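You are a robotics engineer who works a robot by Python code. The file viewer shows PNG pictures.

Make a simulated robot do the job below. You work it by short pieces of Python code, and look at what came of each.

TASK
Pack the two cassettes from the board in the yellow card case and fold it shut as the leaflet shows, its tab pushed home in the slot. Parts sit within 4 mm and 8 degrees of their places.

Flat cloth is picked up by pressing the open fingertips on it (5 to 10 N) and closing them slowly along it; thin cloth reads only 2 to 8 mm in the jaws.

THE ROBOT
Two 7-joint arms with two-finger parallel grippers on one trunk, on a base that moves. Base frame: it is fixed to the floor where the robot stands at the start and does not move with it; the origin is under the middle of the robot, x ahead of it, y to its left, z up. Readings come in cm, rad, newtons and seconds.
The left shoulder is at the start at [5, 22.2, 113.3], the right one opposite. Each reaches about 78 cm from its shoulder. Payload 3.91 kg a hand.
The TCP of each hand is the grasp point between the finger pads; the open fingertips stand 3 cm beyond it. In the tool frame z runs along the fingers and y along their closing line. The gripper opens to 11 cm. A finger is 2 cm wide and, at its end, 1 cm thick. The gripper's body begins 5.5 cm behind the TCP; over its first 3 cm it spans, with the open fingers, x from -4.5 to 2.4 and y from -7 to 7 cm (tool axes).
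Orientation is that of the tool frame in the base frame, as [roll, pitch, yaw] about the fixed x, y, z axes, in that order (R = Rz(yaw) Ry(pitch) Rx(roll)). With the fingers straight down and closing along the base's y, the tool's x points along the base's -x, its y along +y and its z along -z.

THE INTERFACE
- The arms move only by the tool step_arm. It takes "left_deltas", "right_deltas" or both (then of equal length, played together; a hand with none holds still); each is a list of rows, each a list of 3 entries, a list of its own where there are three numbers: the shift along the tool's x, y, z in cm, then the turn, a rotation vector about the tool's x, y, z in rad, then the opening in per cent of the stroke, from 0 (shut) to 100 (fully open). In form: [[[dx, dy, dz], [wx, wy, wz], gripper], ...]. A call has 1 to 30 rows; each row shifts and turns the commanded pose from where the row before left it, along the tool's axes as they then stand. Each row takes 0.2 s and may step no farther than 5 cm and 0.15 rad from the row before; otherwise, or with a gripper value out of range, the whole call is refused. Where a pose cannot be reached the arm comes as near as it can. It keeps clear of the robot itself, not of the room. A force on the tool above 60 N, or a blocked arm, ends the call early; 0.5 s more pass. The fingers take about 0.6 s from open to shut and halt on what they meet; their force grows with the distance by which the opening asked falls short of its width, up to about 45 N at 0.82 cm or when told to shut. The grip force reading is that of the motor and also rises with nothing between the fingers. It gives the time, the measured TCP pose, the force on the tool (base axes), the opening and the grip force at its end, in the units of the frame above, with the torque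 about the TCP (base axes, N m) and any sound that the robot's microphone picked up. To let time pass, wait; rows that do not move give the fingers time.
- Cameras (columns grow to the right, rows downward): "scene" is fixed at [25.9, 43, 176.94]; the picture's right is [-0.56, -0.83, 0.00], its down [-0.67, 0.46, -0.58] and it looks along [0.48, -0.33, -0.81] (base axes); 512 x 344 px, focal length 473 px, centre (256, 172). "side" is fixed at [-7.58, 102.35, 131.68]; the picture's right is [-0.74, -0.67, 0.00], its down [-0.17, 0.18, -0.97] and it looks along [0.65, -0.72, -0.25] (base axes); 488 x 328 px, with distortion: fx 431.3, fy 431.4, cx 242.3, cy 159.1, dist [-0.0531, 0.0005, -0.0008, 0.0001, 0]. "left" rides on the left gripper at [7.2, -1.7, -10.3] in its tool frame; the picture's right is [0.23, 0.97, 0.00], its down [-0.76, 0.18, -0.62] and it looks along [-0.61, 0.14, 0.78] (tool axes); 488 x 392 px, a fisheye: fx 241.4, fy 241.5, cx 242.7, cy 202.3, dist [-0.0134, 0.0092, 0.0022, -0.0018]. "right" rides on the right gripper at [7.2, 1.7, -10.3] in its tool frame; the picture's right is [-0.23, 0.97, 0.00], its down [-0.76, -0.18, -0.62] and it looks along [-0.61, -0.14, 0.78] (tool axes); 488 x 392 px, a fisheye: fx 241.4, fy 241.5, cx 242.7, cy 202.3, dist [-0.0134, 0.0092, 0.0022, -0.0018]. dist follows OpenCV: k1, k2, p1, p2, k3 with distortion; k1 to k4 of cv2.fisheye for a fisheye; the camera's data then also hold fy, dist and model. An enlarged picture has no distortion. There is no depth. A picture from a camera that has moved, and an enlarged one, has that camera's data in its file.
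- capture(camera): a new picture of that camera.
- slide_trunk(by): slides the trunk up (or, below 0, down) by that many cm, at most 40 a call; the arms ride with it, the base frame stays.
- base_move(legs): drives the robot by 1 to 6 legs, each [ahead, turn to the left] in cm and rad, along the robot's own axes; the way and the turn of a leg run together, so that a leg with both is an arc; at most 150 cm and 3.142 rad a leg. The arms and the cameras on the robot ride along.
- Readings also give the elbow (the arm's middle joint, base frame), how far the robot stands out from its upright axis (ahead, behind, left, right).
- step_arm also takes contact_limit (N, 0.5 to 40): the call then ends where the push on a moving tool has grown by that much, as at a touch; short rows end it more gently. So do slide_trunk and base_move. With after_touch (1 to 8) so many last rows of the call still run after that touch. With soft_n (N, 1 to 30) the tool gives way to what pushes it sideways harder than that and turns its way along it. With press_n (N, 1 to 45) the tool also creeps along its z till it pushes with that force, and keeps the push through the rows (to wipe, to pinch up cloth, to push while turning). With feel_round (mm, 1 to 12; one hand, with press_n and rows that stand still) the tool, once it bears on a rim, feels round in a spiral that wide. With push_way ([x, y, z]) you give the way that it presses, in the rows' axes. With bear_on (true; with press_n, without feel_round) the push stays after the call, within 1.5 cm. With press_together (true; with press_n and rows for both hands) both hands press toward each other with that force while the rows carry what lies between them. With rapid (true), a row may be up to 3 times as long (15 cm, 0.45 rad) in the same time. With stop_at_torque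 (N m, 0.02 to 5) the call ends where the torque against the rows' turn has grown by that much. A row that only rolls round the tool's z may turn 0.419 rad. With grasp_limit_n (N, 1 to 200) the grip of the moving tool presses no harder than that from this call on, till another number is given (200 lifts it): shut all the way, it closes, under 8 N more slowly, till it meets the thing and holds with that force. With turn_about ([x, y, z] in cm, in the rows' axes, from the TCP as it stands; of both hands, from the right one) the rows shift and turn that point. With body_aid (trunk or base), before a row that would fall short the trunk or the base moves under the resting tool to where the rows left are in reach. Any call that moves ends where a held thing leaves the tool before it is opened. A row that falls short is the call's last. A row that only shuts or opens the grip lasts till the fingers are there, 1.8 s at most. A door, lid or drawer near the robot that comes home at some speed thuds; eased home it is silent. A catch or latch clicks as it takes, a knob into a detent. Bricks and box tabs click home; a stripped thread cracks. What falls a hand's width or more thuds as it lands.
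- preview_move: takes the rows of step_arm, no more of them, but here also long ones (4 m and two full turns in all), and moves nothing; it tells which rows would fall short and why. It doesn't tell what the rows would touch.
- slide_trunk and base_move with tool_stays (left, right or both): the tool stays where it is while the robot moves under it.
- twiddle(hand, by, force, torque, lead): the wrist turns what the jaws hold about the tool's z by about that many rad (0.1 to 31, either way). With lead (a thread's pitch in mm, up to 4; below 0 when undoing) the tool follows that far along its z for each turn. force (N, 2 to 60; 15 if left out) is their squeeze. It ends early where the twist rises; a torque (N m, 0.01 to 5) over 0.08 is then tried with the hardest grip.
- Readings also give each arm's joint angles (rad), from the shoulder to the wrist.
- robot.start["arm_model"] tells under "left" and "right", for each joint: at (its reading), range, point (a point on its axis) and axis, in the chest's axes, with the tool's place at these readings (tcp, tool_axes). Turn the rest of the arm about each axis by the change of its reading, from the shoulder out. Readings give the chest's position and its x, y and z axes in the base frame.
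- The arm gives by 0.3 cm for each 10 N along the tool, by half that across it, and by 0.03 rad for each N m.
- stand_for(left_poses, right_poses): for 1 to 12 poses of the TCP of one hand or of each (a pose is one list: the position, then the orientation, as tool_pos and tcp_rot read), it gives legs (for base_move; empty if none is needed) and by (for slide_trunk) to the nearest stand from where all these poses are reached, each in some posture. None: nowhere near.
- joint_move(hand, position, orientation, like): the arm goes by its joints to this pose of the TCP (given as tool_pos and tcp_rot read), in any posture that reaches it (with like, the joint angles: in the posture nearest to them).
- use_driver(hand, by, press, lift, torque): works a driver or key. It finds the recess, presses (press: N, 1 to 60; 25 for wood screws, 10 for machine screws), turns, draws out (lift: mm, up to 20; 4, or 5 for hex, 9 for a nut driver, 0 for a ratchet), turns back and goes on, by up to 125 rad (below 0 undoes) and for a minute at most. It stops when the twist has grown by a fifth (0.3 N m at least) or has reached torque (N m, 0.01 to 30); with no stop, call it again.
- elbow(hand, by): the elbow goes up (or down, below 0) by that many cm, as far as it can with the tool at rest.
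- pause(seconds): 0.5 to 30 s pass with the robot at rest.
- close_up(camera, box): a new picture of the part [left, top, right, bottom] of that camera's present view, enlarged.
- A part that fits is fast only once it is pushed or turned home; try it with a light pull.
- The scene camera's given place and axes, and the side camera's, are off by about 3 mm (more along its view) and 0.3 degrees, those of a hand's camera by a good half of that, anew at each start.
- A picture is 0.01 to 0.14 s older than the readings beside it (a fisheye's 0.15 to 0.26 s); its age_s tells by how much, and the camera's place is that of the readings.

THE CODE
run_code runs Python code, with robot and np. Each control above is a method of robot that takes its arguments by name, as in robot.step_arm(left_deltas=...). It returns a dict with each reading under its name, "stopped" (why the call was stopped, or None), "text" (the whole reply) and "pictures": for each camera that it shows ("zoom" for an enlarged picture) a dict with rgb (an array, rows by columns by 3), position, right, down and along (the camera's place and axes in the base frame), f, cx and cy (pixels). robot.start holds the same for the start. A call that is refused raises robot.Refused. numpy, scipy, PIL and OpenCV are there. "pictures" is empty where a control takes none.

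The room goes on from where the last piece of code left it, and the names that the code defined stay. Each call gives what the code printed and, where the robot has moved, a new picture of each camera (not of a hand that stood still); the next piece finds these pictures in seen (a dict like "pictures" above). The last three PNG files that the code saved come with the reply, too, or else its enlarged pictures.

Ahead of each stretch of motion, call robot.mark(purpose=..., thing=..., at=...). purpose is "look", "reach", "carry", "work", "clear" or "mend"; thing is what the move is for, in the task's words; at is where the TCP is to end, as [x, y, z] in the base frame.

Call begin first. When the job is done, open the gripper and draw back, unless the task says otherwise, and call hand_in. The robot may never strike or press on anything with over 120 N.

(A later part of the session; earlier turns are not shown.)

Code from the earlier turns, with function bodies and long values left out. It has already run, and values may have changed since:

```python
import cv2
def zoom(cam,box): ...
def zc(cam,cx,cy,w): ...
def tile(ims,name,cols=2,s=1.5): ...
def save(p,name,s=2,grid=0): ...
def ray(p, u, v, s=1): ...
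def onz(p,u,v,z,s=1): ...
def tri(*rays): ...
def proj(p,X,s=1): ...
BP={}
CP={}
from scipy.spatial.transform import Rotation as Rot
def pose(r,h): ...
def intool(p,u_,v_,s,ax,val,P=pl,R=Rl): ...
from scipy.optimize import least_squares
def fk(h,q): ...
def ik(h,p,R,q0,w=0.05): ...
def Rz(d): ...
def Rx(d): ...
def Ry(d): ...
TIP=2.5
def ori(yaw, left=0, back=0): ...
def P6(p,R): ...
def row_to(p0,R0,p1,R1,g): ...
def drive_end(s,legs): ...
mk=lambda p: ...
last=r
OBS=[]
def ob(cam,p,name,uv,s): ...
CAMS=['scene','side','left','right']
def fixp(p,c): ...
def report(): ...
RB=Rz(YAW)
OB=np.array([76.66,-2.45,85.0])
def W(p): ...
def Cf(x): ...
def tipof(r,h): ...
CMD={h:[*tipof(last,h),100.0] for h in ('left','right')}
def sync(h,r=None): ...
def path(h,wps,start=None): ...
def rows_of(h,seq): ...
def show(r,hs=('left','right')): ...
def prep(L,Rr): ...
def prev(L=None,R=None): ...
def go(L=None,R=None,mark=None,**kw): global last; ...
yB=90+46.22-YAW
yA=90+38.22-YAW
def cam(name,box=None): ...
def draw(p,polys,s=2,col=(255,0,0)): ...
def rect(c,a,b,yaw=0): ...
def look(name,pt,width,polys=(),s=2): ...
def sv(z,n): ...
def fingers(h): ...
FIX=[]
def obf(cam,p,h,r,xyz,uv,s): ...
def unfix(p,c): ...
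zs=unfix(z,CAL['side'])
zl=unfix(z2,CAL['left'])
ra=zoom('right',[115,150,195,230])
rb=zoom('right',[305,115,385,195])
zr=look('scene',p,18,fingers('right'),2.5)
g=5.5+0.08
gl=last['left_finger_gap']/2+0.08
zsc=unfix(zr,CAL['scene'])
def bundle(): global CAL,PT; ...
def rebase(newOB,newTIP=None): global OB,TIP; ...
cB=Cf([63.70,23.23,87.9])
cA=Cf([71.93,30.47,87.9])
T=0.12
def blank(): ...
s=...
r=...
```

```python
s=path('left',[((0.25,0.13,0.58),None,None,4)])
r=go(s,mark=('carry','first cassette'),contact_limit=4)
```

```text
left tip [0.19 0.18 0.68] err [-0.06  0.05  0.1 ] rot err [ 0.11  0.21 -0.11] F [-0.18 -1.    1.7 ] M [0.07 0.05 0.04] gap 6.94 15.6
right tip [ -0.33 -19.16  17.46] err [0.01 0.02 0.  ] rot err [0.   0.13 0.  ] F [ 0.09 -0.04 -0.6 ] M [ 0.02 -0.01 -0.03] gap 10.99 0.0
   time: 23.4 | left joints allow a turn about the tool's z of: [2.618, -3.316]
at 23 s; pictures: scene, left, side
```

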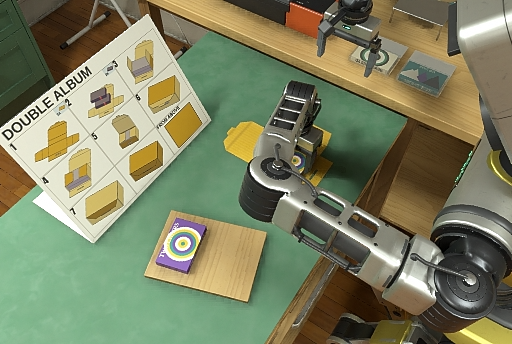

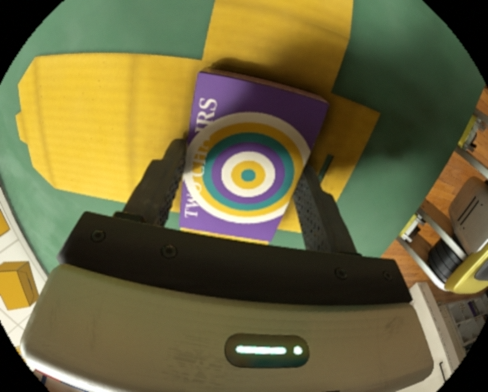

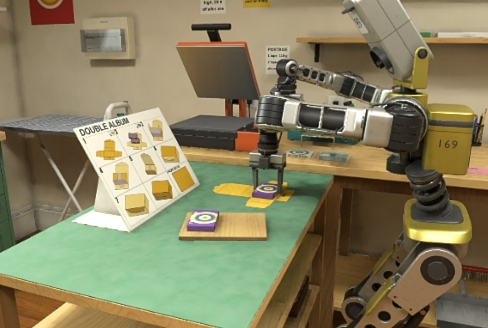

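```python
s=path('left',[(None,None,80,3),((0.25,0.5,4),None,84,3)])
r=go(s,mark=('clear','first cassette'))
s=path('left',[((4,17,7.5),ori(99),None,5),(cA+[0,-0.5,3.5],ori(yA),None,5),(cA+[0,0,1.5],ori(yA),82,2)])
if 'every' in prev(s):
    r=go(s,mark=('reach','second cassette'))
    sv(look('left',cA,16,[rect(cA,7,10.9,yA-90)],2),'a');sv(look('scene',(0,0,1),22,blank()+[rect((0.25,0,1.82),7,10.9)],2.5),'b')
```

```text
left tip [0.24 0.34 3.96] err [-0.01 -0.16 -0.04] rot err [ 0.34  0.03 -0.17] F [ 0.46 -0.18 -0.1 ] M [ 0.    0.   -0.01] gap 9.18 0.2
right tip [ -0.32 -19.15  17.45] err [ 0.03  0.03 -0.01] rot err [0.   0.13 0.  ] F [-0.76 -0.02  0.1 ] M [ 0.03 -0.01  0.  ] gap 10.99 0.1
   time: 25.3 | left joints allow a turn about the tool's z of: [2.618, -3.665]
preview: every row is in reach
left tip [ 7.76 32.09  4.24] err [-0.02 -0.21 -0.11] rot err [-0.01  0.03  0.1 ] F [ 0.24 -0.2  -0.1 ] M [ 0.01 -0.    0.  ] gap 9.18 0.0
right tip [ -0.33 -19.16  17.45] err [ 0.01  0.02 -0.01] rot err [0.   0.13 0.  ] F [ 0.31  0.52 -0.5 ] M [-0.01 -0.01  0.01] gap 10.99 0.2
   time: 28.2 | left joints allow a turn about the tool's z of: [2.269, -3.84]
at 28 s; pictures: scene, left, side, a.png, b.png
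```

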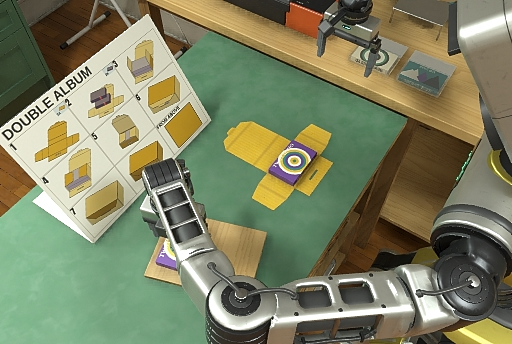

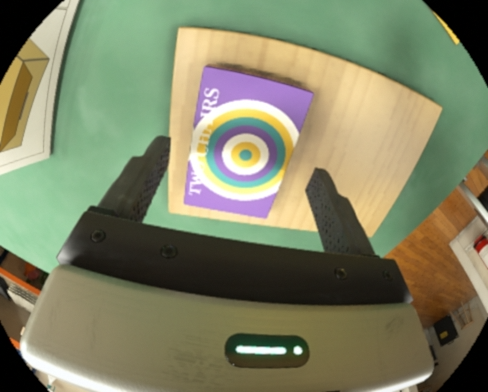

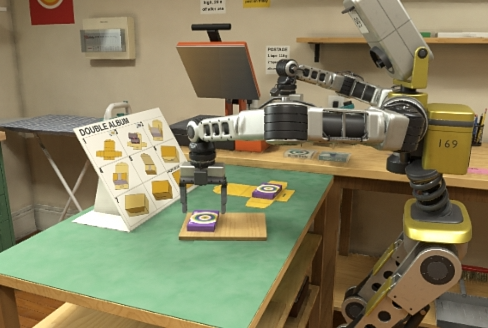

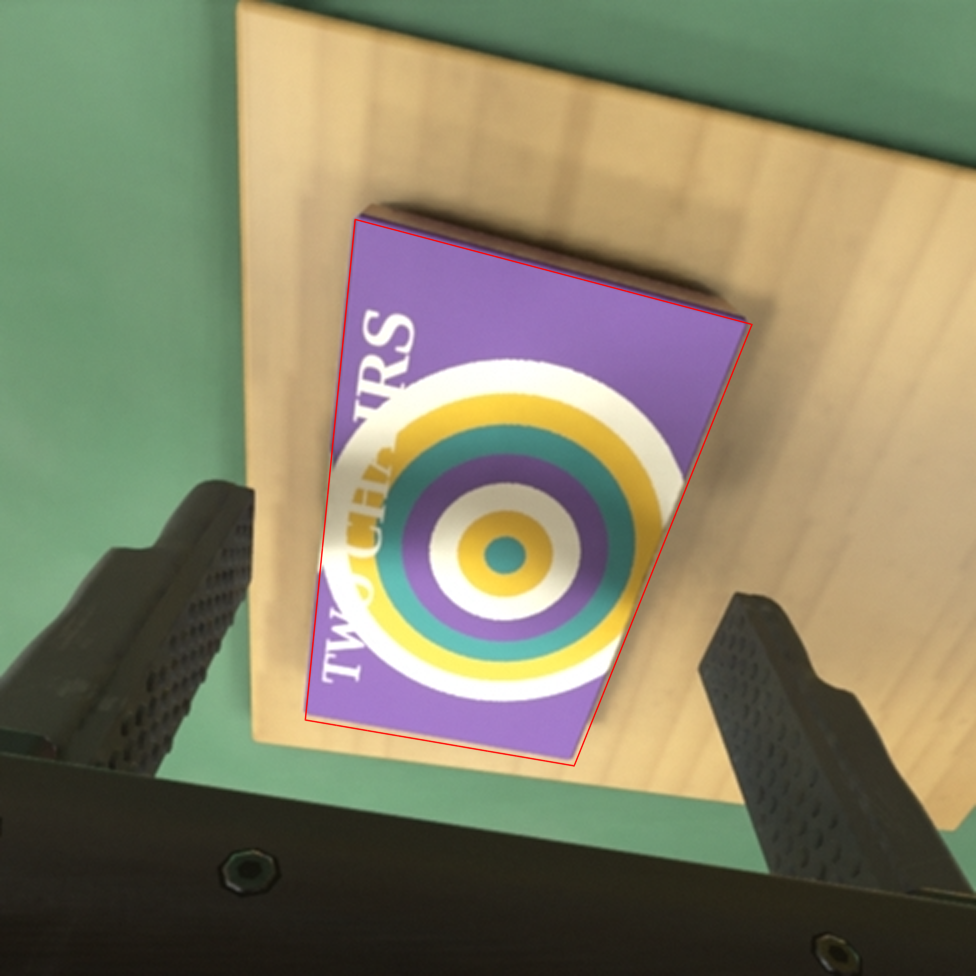

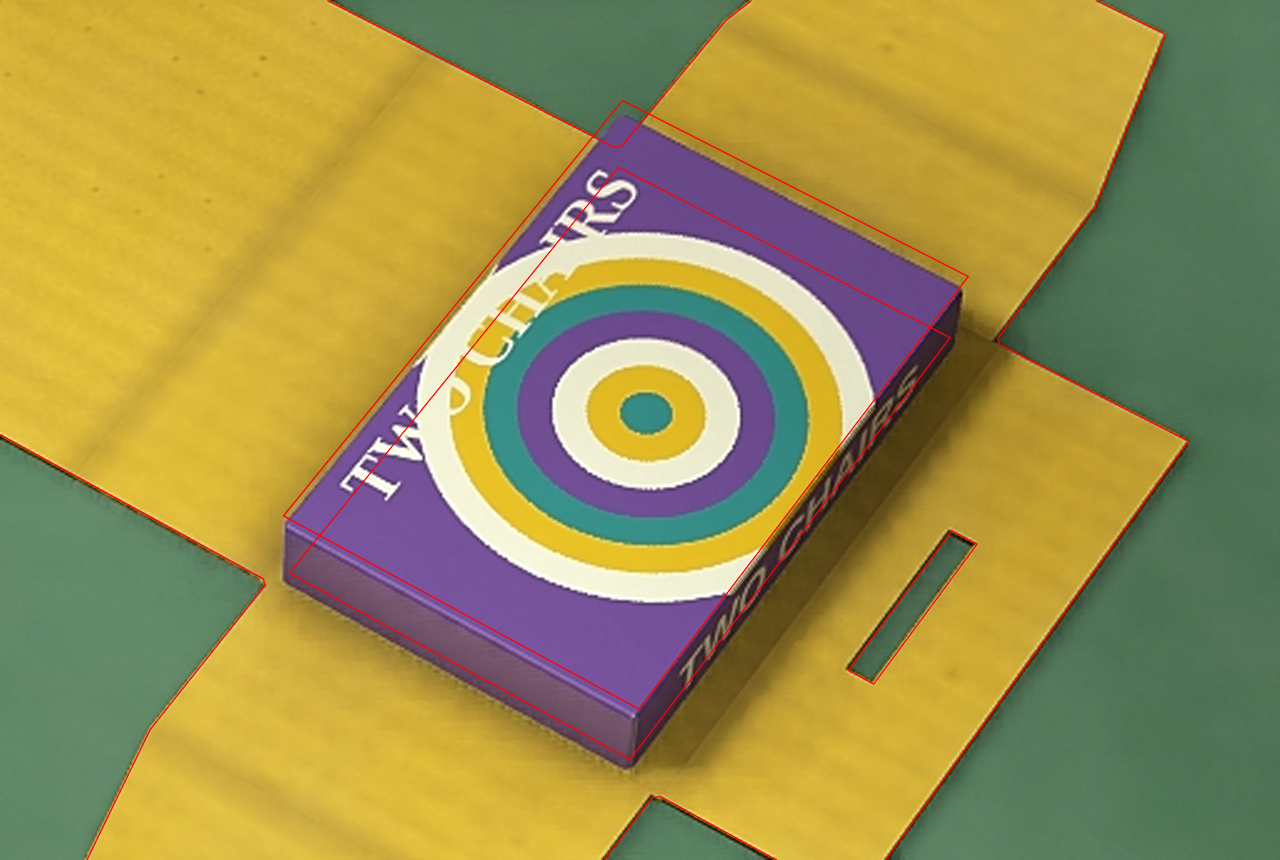

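```python
s=path('left',[(cA+[0.0,0.0,-1.25],None,78,3),(None,None,50,4)])
r=go(s,mark=('reach','second cassette'))
if abs(r['left_finger_gap']-6.94)<0.15:
    s=path('left',[(cA+[0,-1,2.5],ori(yA-2),None,3),((3,14,7),ori(96),None,5),((0.3,1,5),ori(90),None,5),((0.28,0.03,3.0),None,None,3)])
    if 'every' in prev(s):
        r=go(s,mark=('carry','second cassette'))
        pol=blank()+[rect((0.25,0,3.0+1.22),7,10.9)]
        sv(look('left',(0,-1,0),20,pol,2),'a');sv(look('side',(0,0,2),20,pol,2.5),'b')
```

```text
left tip [ 7.9  32.35  1.66] err [0.12 0.05 0.06] rot err [-0.01  0.03  0.1 ] F [0.39 0.17 0.7 ] M [ 0.01 -0.02 -0.03] gap 6.95 15.8
right tip [ -0.33 -19.15  17.45] err [ 0.02  0.03 -0.01] rot err [0.   0.13 0.  ] F [-0.86  0.56 -0.8 ] M [0.03 0.03 0.02] gap 10.99 0.1
   time: 30.4 | left_mean force: [-0.05, 0.09, 0.05] | right_mean force: [-0.27, -0.24, -0.18] | left joints allow a turn about the tool's z of: [2.269, -3.84]
preview: every row is in reach
left tip [ 0.25 -0.02  3.04] err [-0.03 -0.05  0.04] rot err [-0.17 -0.09  0.18] F [ 0.15 -0.17 -0.9 ] M [-0.03  0.02  0.  ] gap 6.95 15.7
right tip [ -0.33 -19.15  17.45] err [ 0.02  0.03 -0.01] rot err [0.   0.13 0.  ] F [-0.71  0.39 -0.2 ] M [-0.01  0.02  0.  ] gap 10.99 0.0
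   time: 34.1 | left joints allow a turn about the tool's z of: [2.618, -3.665]
at 34 s; pictures: scene, left, side, a.png, b.png
```

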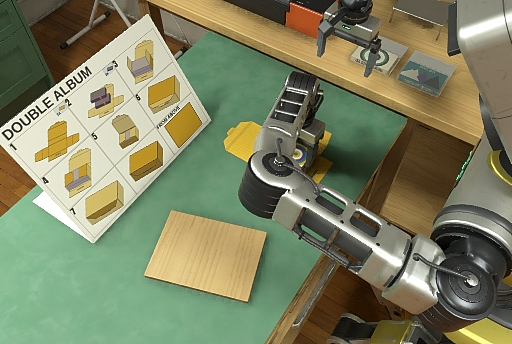

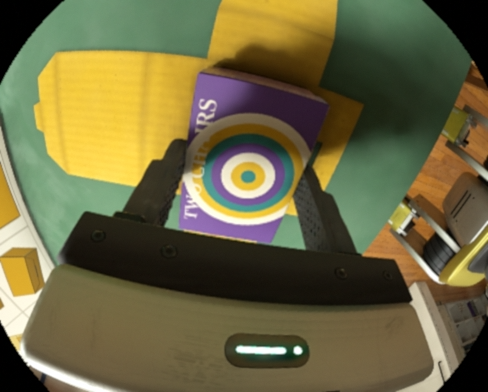

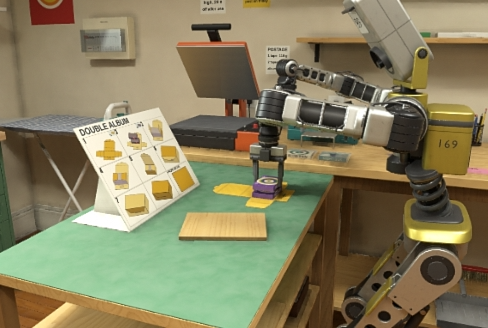

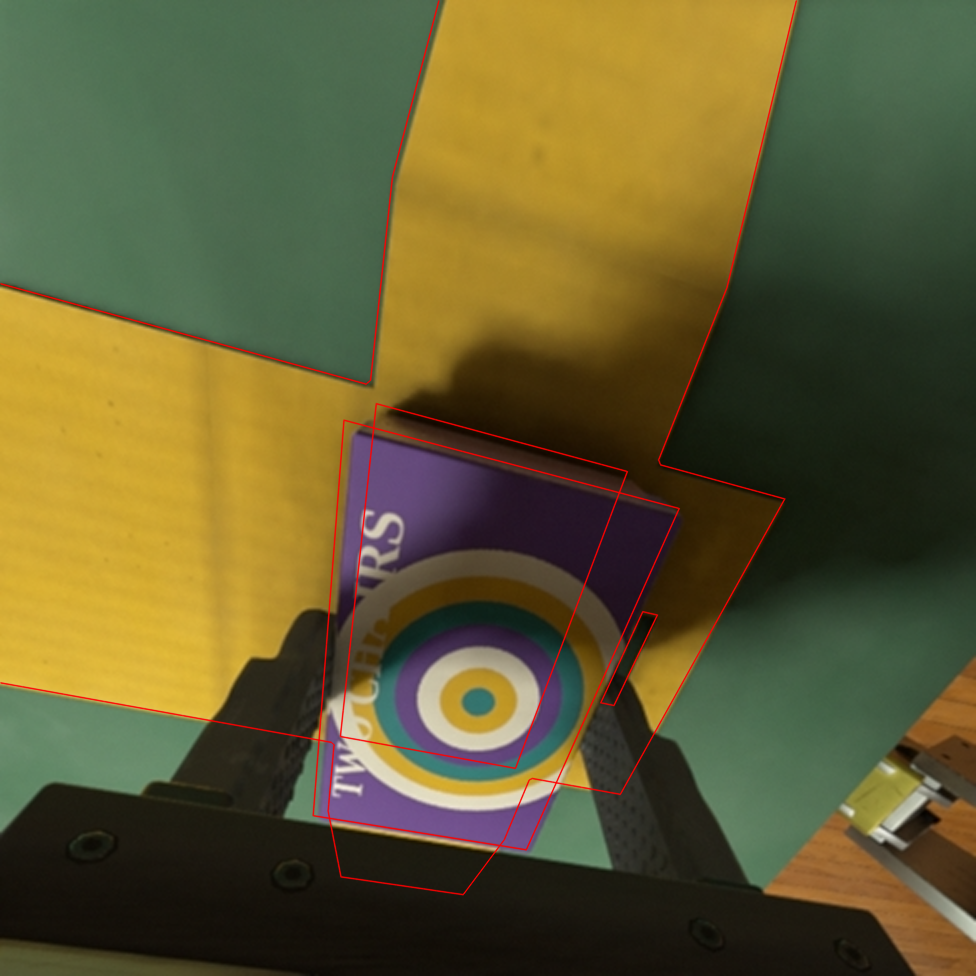

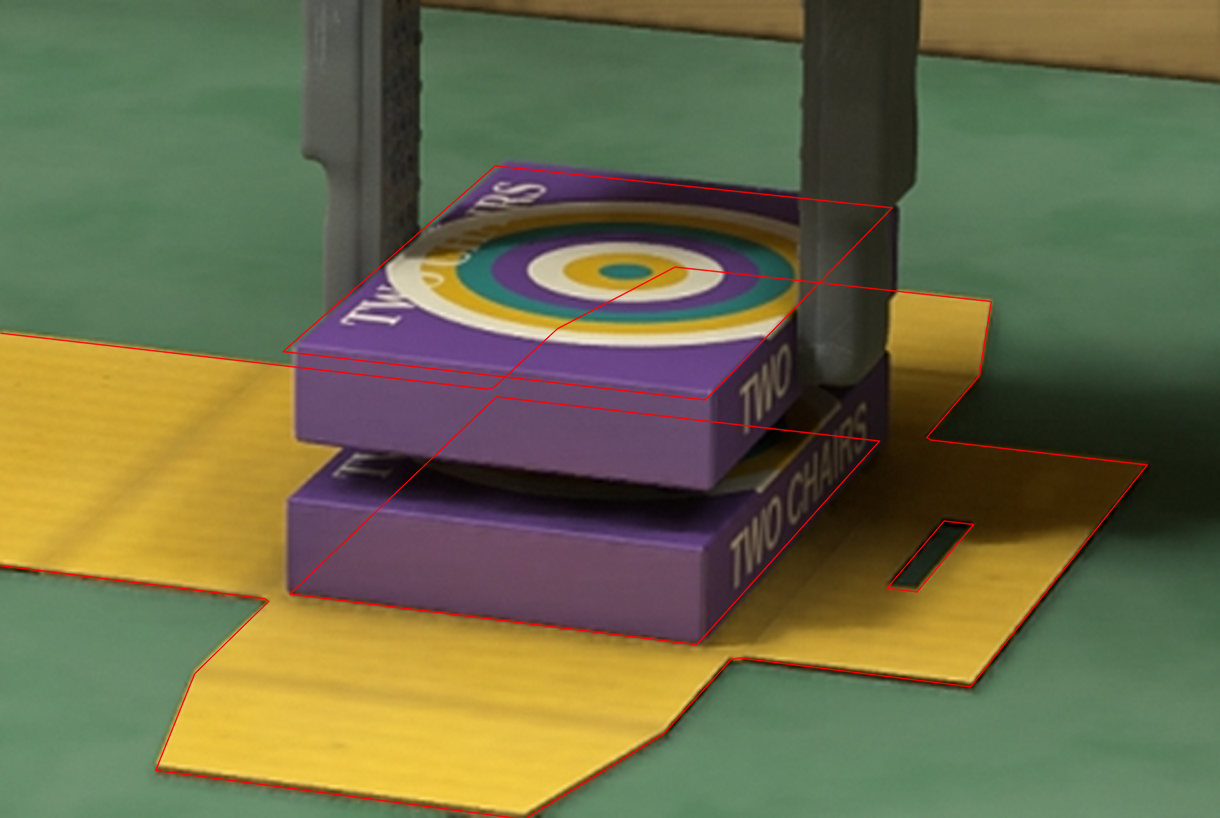

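```python
s=path('left',[((0.37,0.02,2.28),None,None,4)])
r=go(s,mark=('carry','second cassette'),contact_limit=5)
s=path('left',[(None,None,80,3),((0.3,0.4,5.5),None,84,3)])
r=go(s,mark=('clear','second cassette'))
def oL(lean): return ori(90,lean)
def oR(lean): return ori(-90,-lean)
sl=path('left',[((0.1,9,7),oL(0),50,5),((0,14.6,3.5),oL(-1),25,4),((0,15.1,0.7),oL(-1.5),25,3)])
sr=path('right',[((0,-17,10),oR(0),50,5),((0,-15.4,3.5),oR(-1),25,4),((0,-15.1,0.7),oR(-1.5),25,3)])
if 'every' in prev(sl,sr):
    r=go(sl,sr,mark=('reach','side flaps of the yellow card case'))
    pol=blank()+[rect((0.25,0,3.52),7,10.9)]
    tile([look('left',(0,13.5,0),10,pol+fingers('left'),1.5)['im'],look('right',(0,-13.5,0),10,pol+fingers('right'),1.5)['im']],'a.png',2,1)
    sv(look('side',(0,0,2),26,pol+fingers('left')+fingers('right'),3),'b')
    sv(look('scene',(0,-5,2),26,pol+fingers('right'),2.5),'c')
```

```text
left tip [ 0.34 -0.08  2.34] err [-0.03 -0.1   0.06] rot err [-0.17 -0.09  0.18] F [-0.97 -0.26 -0.5 ] M [-0.03 -0.02  0.04] gap 6.95 15.7
right tip [ -0.32 -19.15  17.45] err [ 0.03  0.03 -0.01] rot err [0.   0.13 0.  ] F [0.48 0.13 0.  ] M [-0.05  0.01 -0.01] gap 10.99 0.1
   time: 35.2 | left joints allow a turn about the tool's z of: [2.618, -3.665]
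left tip [0.41 0.41 5.48] err [ 0.11  0.01 -0.02] rot err [-0.17 -0.09  0.06] F [-0.82  0.11 -1.2 ] M [ 0.01 -0.03 -0.01] gap 9.15 0.0
right tip [ -0.32 -19.15  17.44] err [ 0.03  0.03 -0.02] rot err [0.   0.13 0.  ] F [1.   0.35 0.4 ] M [-0.03  0.01  0.  ] gap 10.99 0.1
   time: 36.9 | left joints allow a turn about the tool's z of: [2.618, -3.665]
preview: every row is in reach
left tip [ 0.05 15.01  0.65] err [ 0.05 -0.09 -0.05] rot err [-0.12  0.09  0.12] F [ 0.87 -0.24 -0.3 ] M [ 0.03 -0.02  0.01] gap 3.53 0.4
right tip [ -0.03 -15.07   0.76] err [-0.03  0.03  0.06] rot err [ 0.24  0.15 -0.15] F [-0.45  1.04  0.  ] M [-0.01 -0.04  0.  ] gap 2.71 0.1
   time: 39.8 | left joints allow a turn about the tool's z of: [2.443, -3.491] | right joints allow a turn about the tool's z of: [3.491, -2.443]
at 40 s; pictures: scene, right, left, side, a.png, b.png, c.png
```

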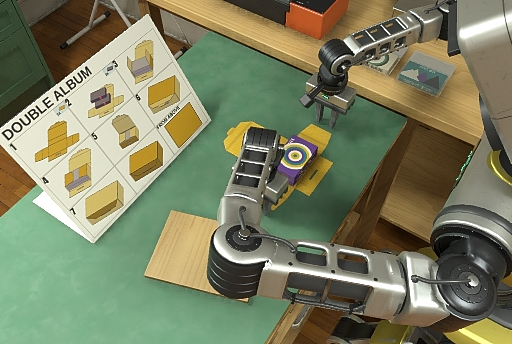

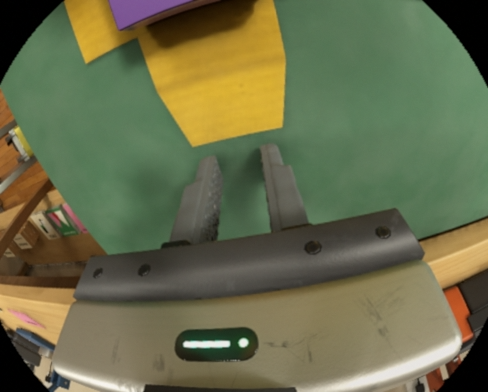

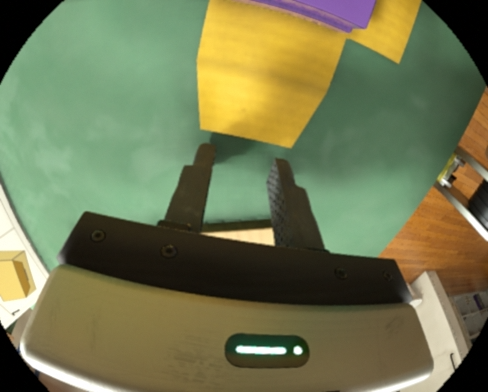

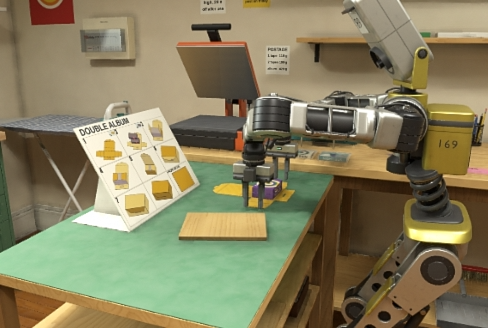

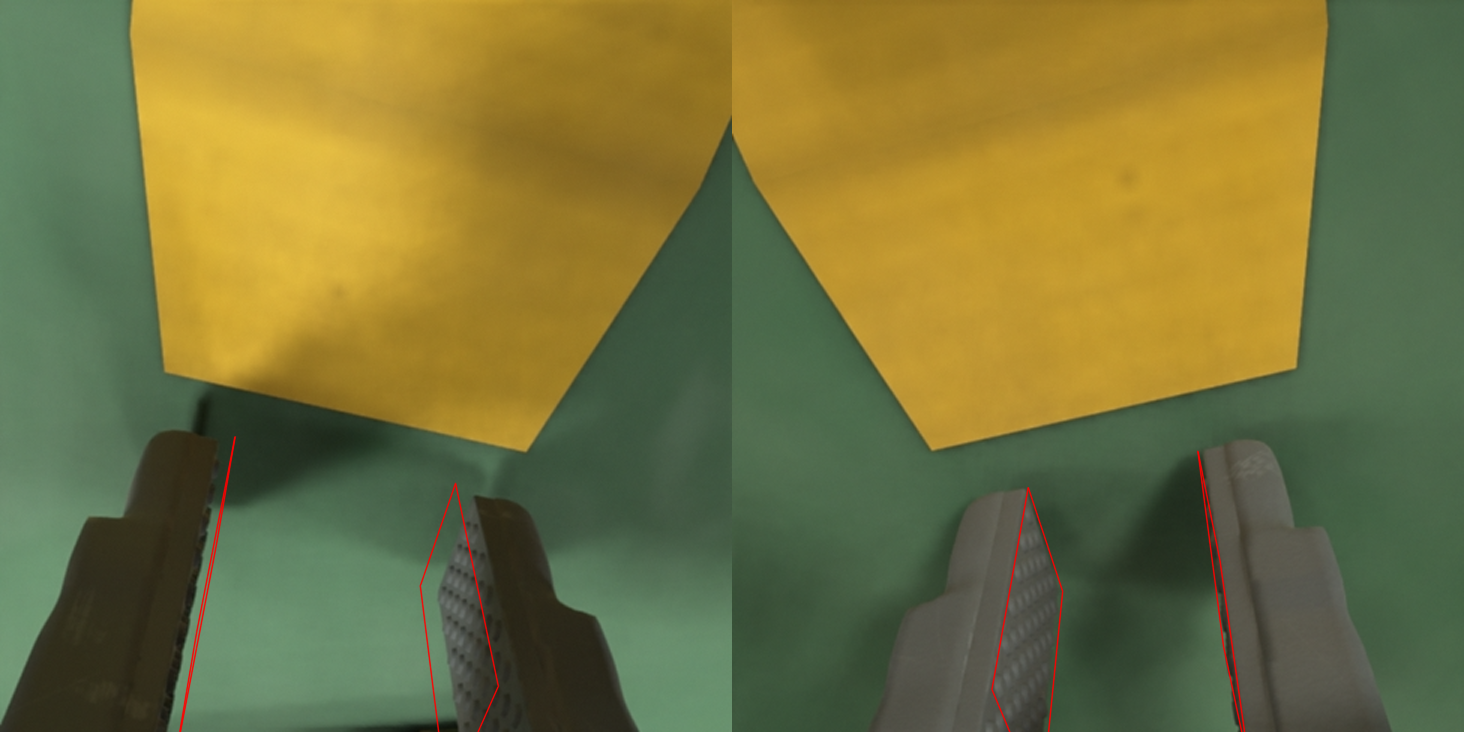

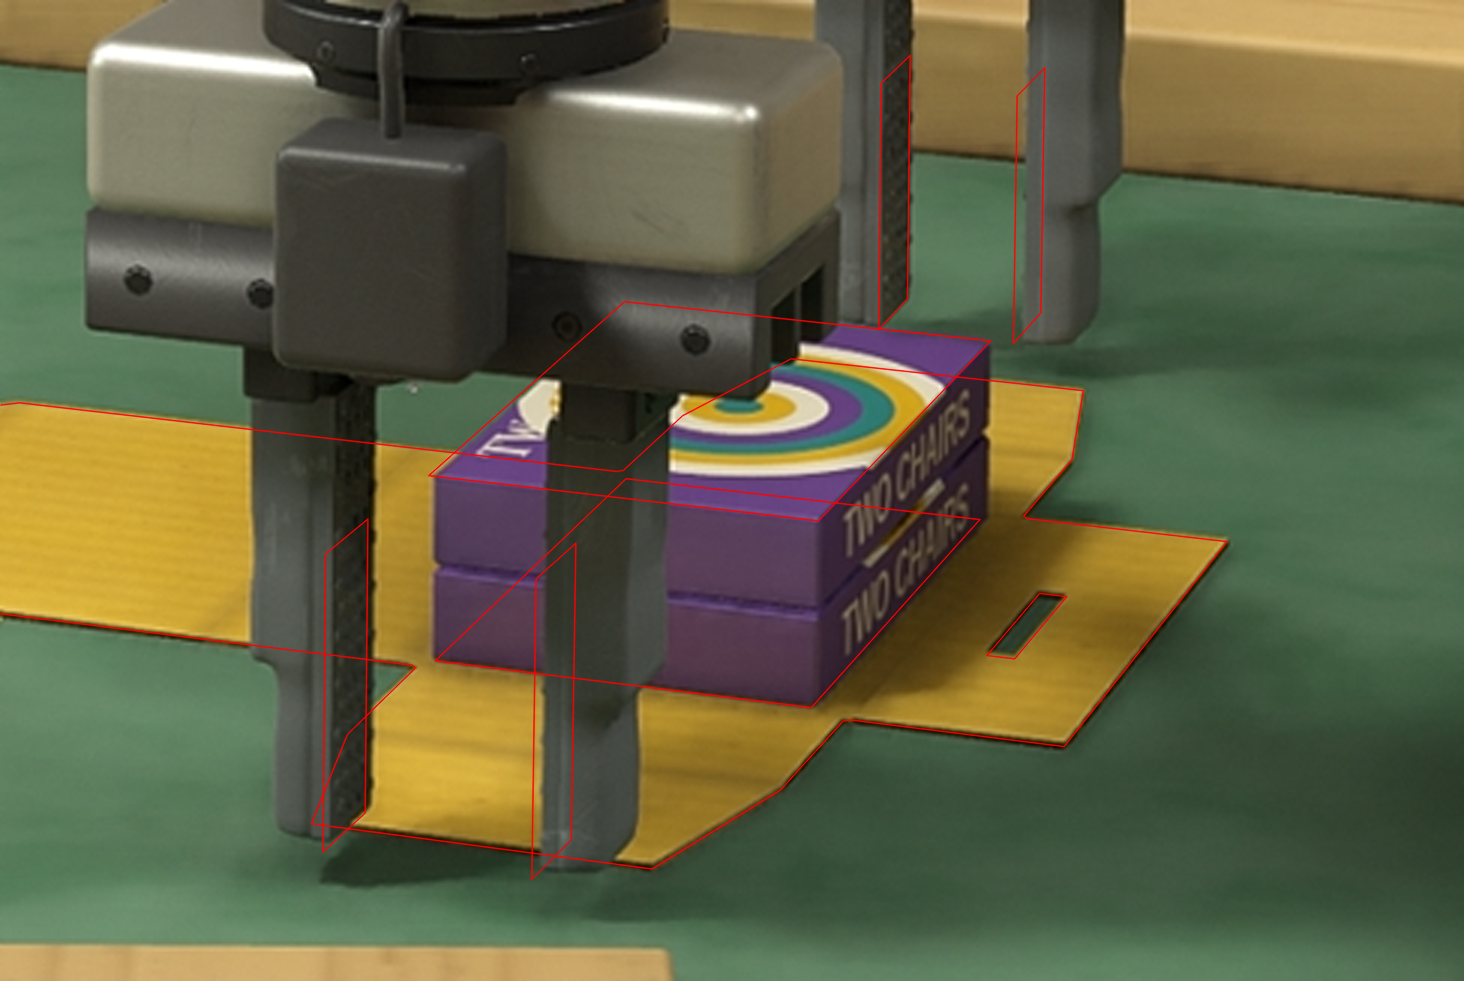

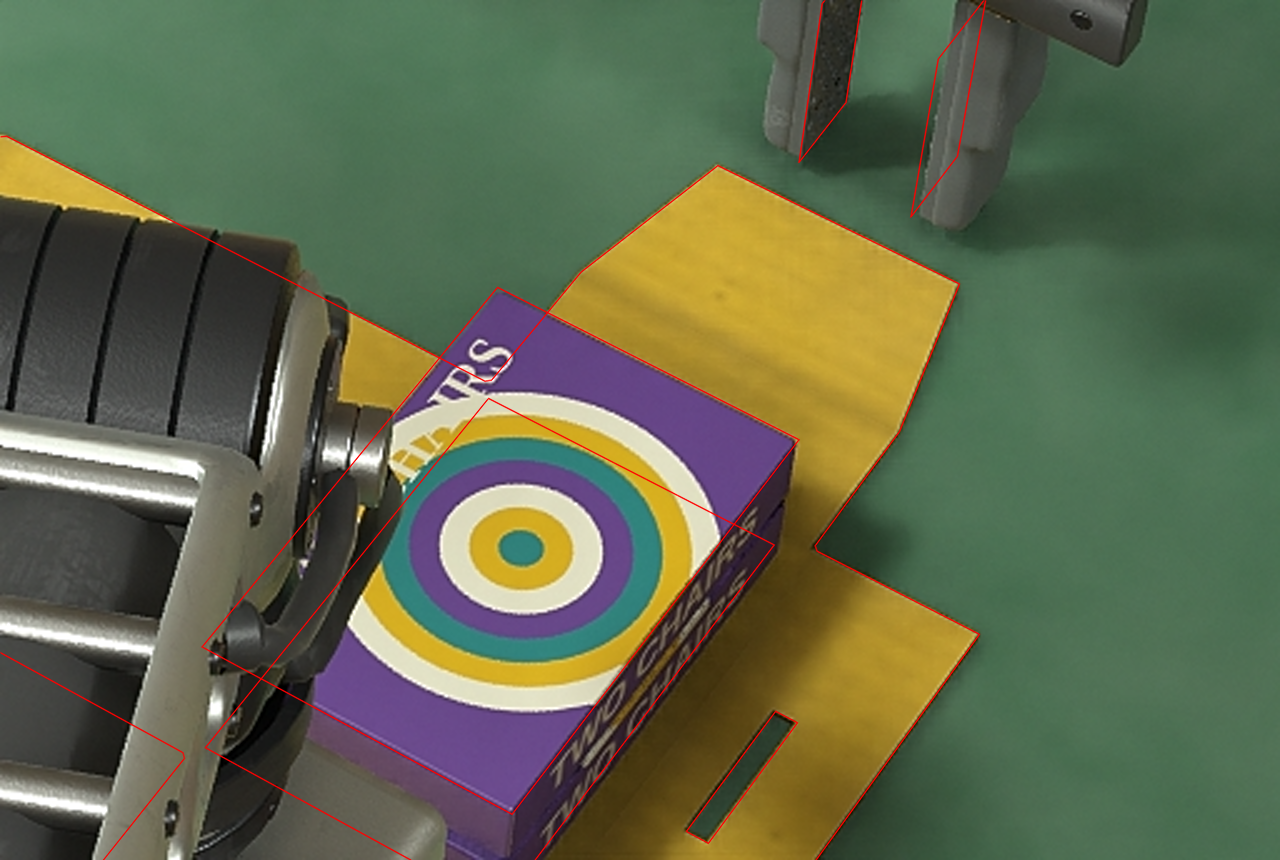

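```python
def draw(p,polys,s=2,col=(255,0,0)):
    im=cv2.resize(p['rgb'],None,fx=s,fy=s,interpolation=cv2.INTER_CUBIC)
    for pl in polys:
        pl=np.array(pl,float);pts=W(np.concatenate([np.linspace(pl[i],pl[(i+1)%len(pl)],10) for i in range(len(pl))]))
        uv=proj(p,pts,s)-.5;ok=((pts-p['position'])@p['along']>0.5)&(np.abs(uv).max(1)<5e3)
        for i in range(len(uv)-1):
            if ok[i] and ok[i+1]: cv2.line(im,tuple(int(x) for x in uv[i]*16),tuple(int(x) for x in uv[i+1]*16),col,1,cv2.LINE_AA,4)
    return im
def show(r,hs=('left','right')):
    for h in hs:
        p,R=tipof(r,h);m=h+'_mean force' in r
        print(h,'tip',p,'err',p-CMD[h][0],'rot',np.round(np.degrees(Rot.from_matrix(R@CMD[h][1].T).as_rotvec()),1),'Fmean' if m else 'F',np.round(np.array(r[h+('_mean force' if m else '_force')])@RB,1),'M',np.array(r[h+'_moment'])@RB,'gap',r[h+'_finger_gap'],r[h+'_finger_force'])
    extra=[l for l in r['text'].split('\n') if not l.startswith(('left_tool','left_tcp','left_force:','left_mean','right_mean','left joints','right joints','left_moment','left_finger','left_joint','left_elbow','right_tool','right_tcp','right_force:','right_moment','right_finger','right_joint','right_elbow','trunk tr','robot x','stands out','chest '))]
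    print('  ',' | '.join(extra),'| elbows',Cf(r['left_elbow']).round(),Cf(r['right_elbow']).round())
def hold(s,n=3): return list(s)+[s[-1]]*n
sl=hold(path('left',[((0,14.8,-0.03),None,None,3)]));sr=hold(path('right',[((0,-14.8,-0.03),None,None,3)]))
r=go(sl,sr,mark=('reach','side flaps of the yellow card case'),grasp_limit_n=200)
```

```text
left tip [-0.02 14.77  0.  ] err [-0.02 -0.03  0.03] rot [ 0.1  0.  -0.1] Fmean [0.3 0.4 0.3] M [0.01 0.01 0.01] gap 2.74 0.3
right tip [  0.1  -14.65  -0.15] err [ 0.1   0.15 -0.12] rot [ 0.2  0.1 -0.1] Fmean [-0.7 -0.2  1.3] M [-0.02  0.01  0.01] gap 2.69 0.1
   time: 41.4 | elbows [-13.  39.  31.] [-16. -38.  25.]
at 41 s; pictures: scene, right, left, side
```

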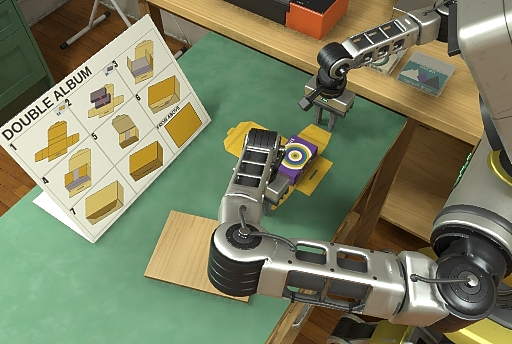

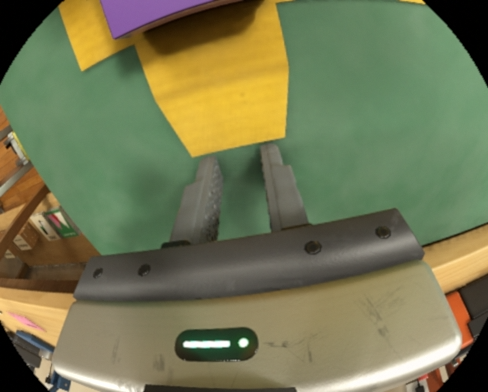

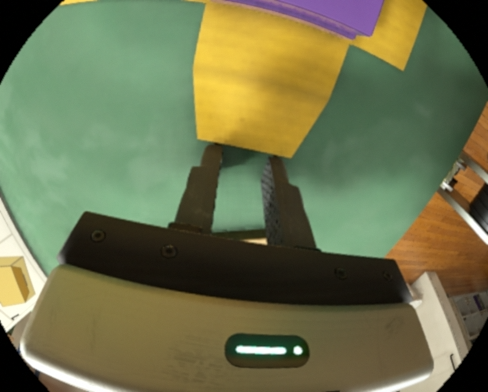

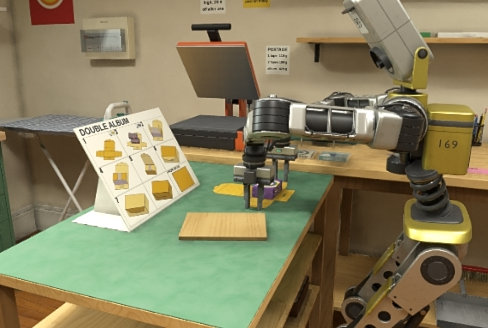

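```python
tile([look('left',(0,13.5,0),7,[],1.5)['im'],look('right',(0,-13.5,0),7,[],1.5)['im']],'a.png',2,1)
sv(look('side',(0,14.5,0.5),8,[],2.5),'b')
sv(look('scene',(0,-14,0.5),8,[],2.5),'c')
```

```text
at 41 s; pictures: a.png, b.png, c.png
```

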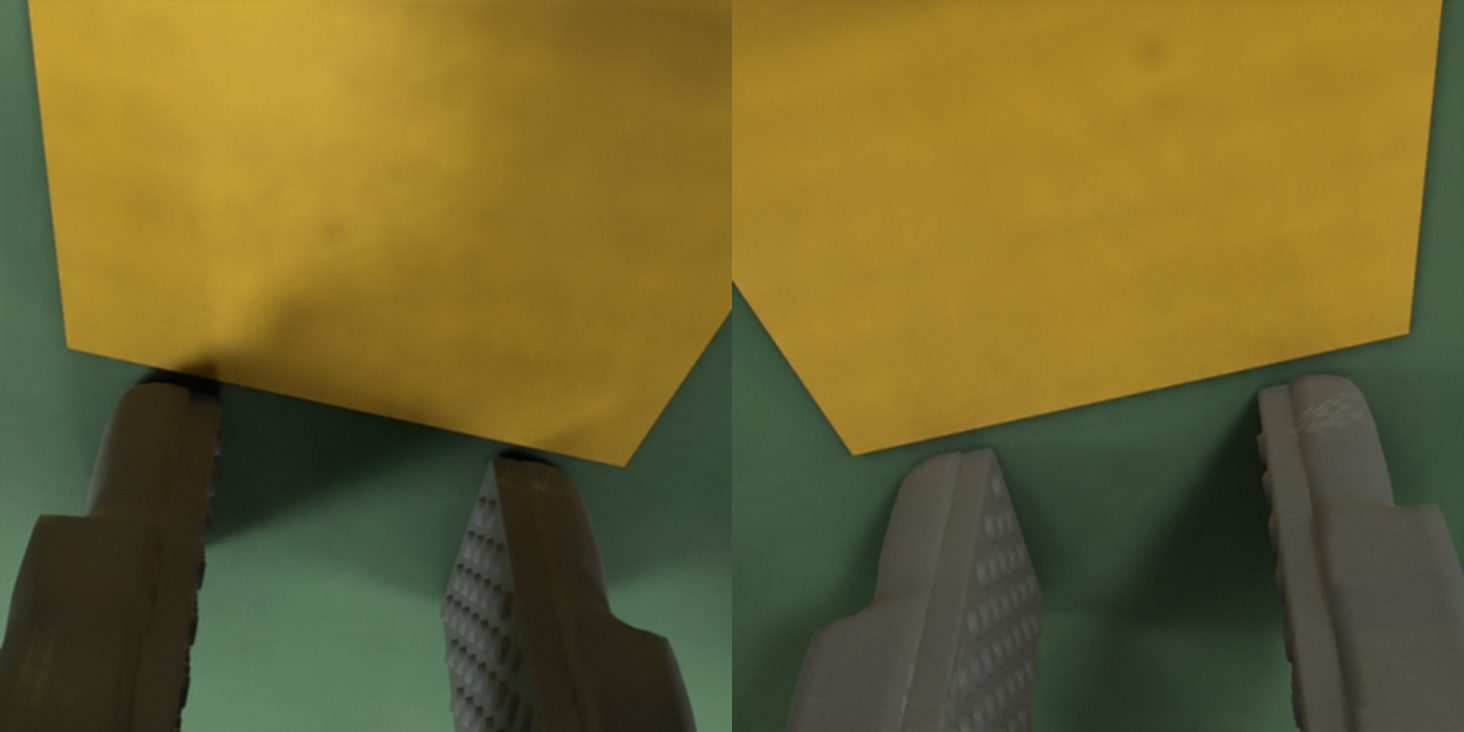

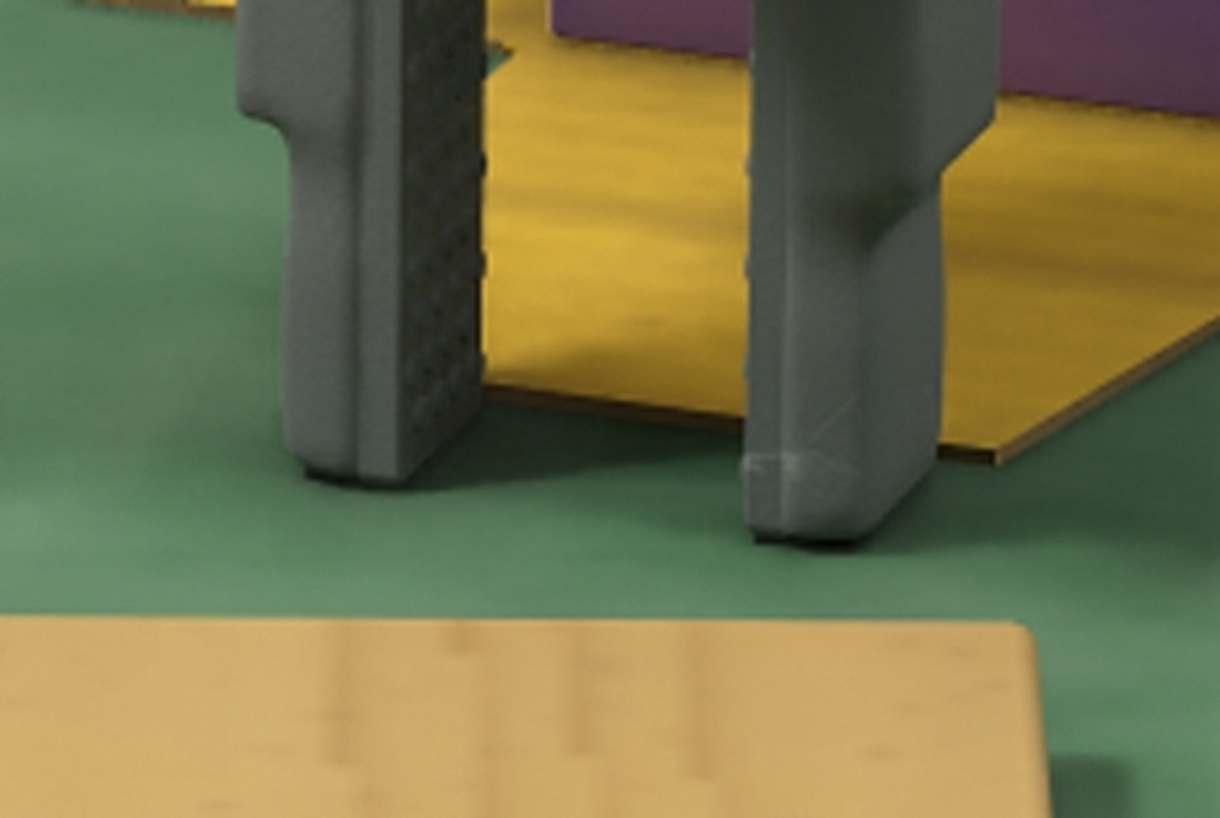

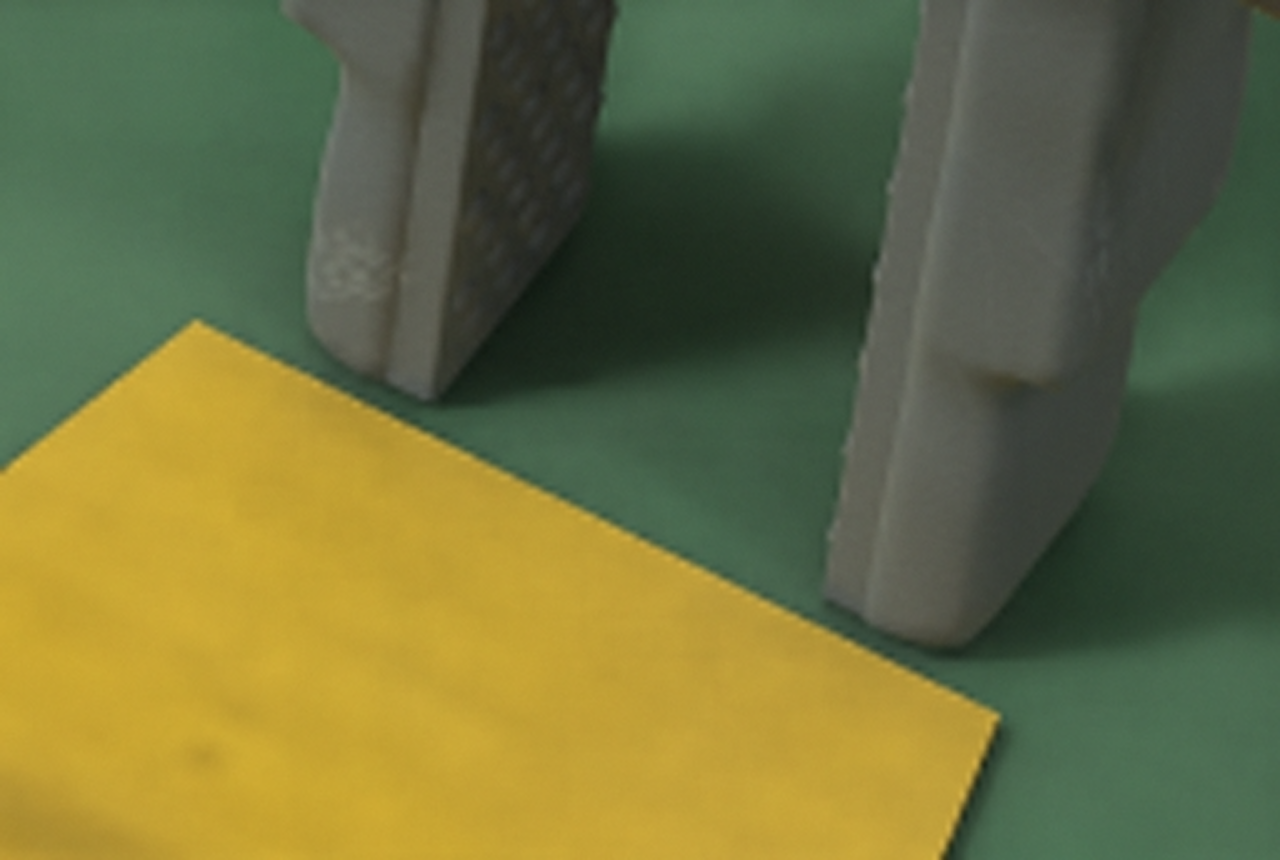

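```python
sl=hold(path('left',[((0,14.52,-0.08),None,None,3)]));sr=hold(path('right',[((0,-14.41,-0.05),None,None,3)]))
r=go(sl,sr,mark=('work','side flaps of the yellow card case'))
tile([look('left',(0,13.5,0),7,[],1.5)['im'],look('right',(0,-13.5,0),7,[],1.5)['im']],'a.png',2,1)
```

```text
left tip [ 0.03 14.57  0.02] err [0.03 0.05 0.1 ] rot [ 0.2  0.2 -0. ] Fmean [-0.1  2.5 -0.1] M [ 0.05  0.   -0.03] gap 2.74 0.1
right tip [  0.04 -14.42  -0.02] err [ 0.04 -0.01  0.03] rot [ 0.   0.1 -0.1] Fmean [ 0.1 -2.9  0.4] M [-0.09  0.05  0.02] gap 2.7 0.0
   time: 42.6 | elbows [-12.  38.  31.] [-16. -38.  25.]
at 43 s; pictures: scene, right, side, a.png
```

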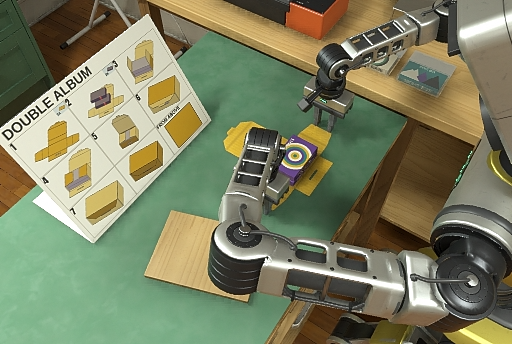

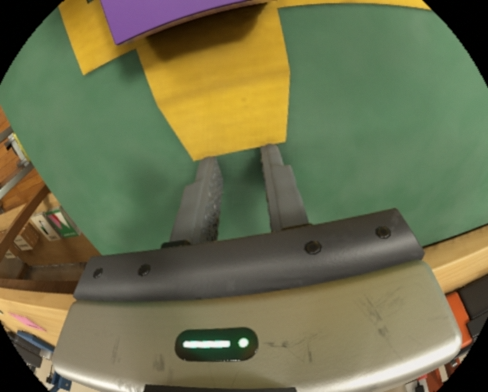

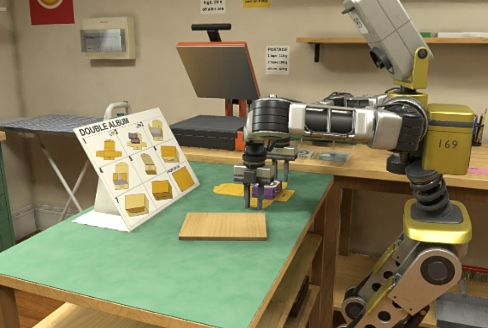

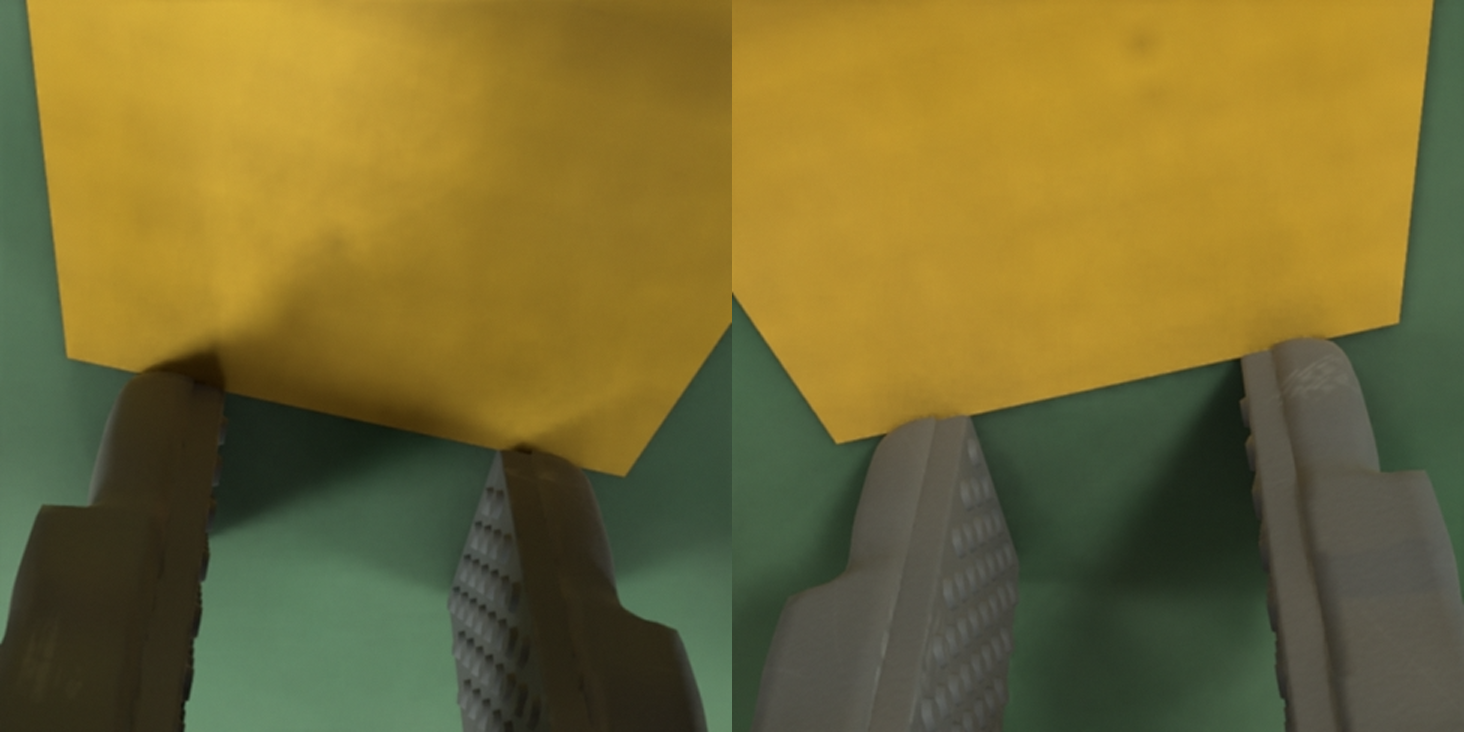

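```python
def corner(c,R,g,n): return (np.array(c,float)-R[:,0],R,g,n)
def chain(t1,t2):
    a,b=np.radians([t1,t1+t2]);return 7.75-(3.55*np.cos(a)+4.2*np.cos(b)),3.55*np.sin(a)+4.2*np.sin(b)
def curl(h,v0,z0,ts):
    sg=1 if h=='left' else -1;o=oL if sg>0 else oR;out=[]
    for t in ts:
        d,z=chain(t*0.45,t);R=o(-1.5+0.4*max(0,t-4))
        out.append((np.array([0,sg*(v0-d),z0+z])-R[:,0],R,25.))
    return out
ts=[0,0,1,2.5,4.5,7,10,13,16]
sl=hold(curl('left',13.47,-0.16,ts),2);sr=hold(curl('right',13.36,-0.12,ts),2)
r=go(sl,sr,mark=('work','side flaps of the yellow card case'))
tile([look('left',(0,11,1),12,[],1.5)['im'],look('right',(0,-11,1),12,[],1.5)['im']],'a.png',2,1)
sv(look('side',(0,3,2),22,[],3),'b')
```

```text
left tip [ 0.04 14.1   1.82] err [ 0.04  0.   -0.07] rot [-0.   0.1 -0. ] Fmean [-0.1 -0.1 -0.3] M [ 0.01 -0.03 -0.03] gap 2.74 0.1
right tip [  0.11 -14.05   1.93] err [ 0.11 -0.06  0.01] rot [-0.3  0.1 -0.1] Fmean [0.  0.1 0.1] M [-0.01  0.    0.02] gap 2.7 0.0
   time: 45.1 | elbows [-13.  40.  31.] [-17. -39.  26.]
at 45 s; pictures: scene, right, left, side, a.png, b.png
```

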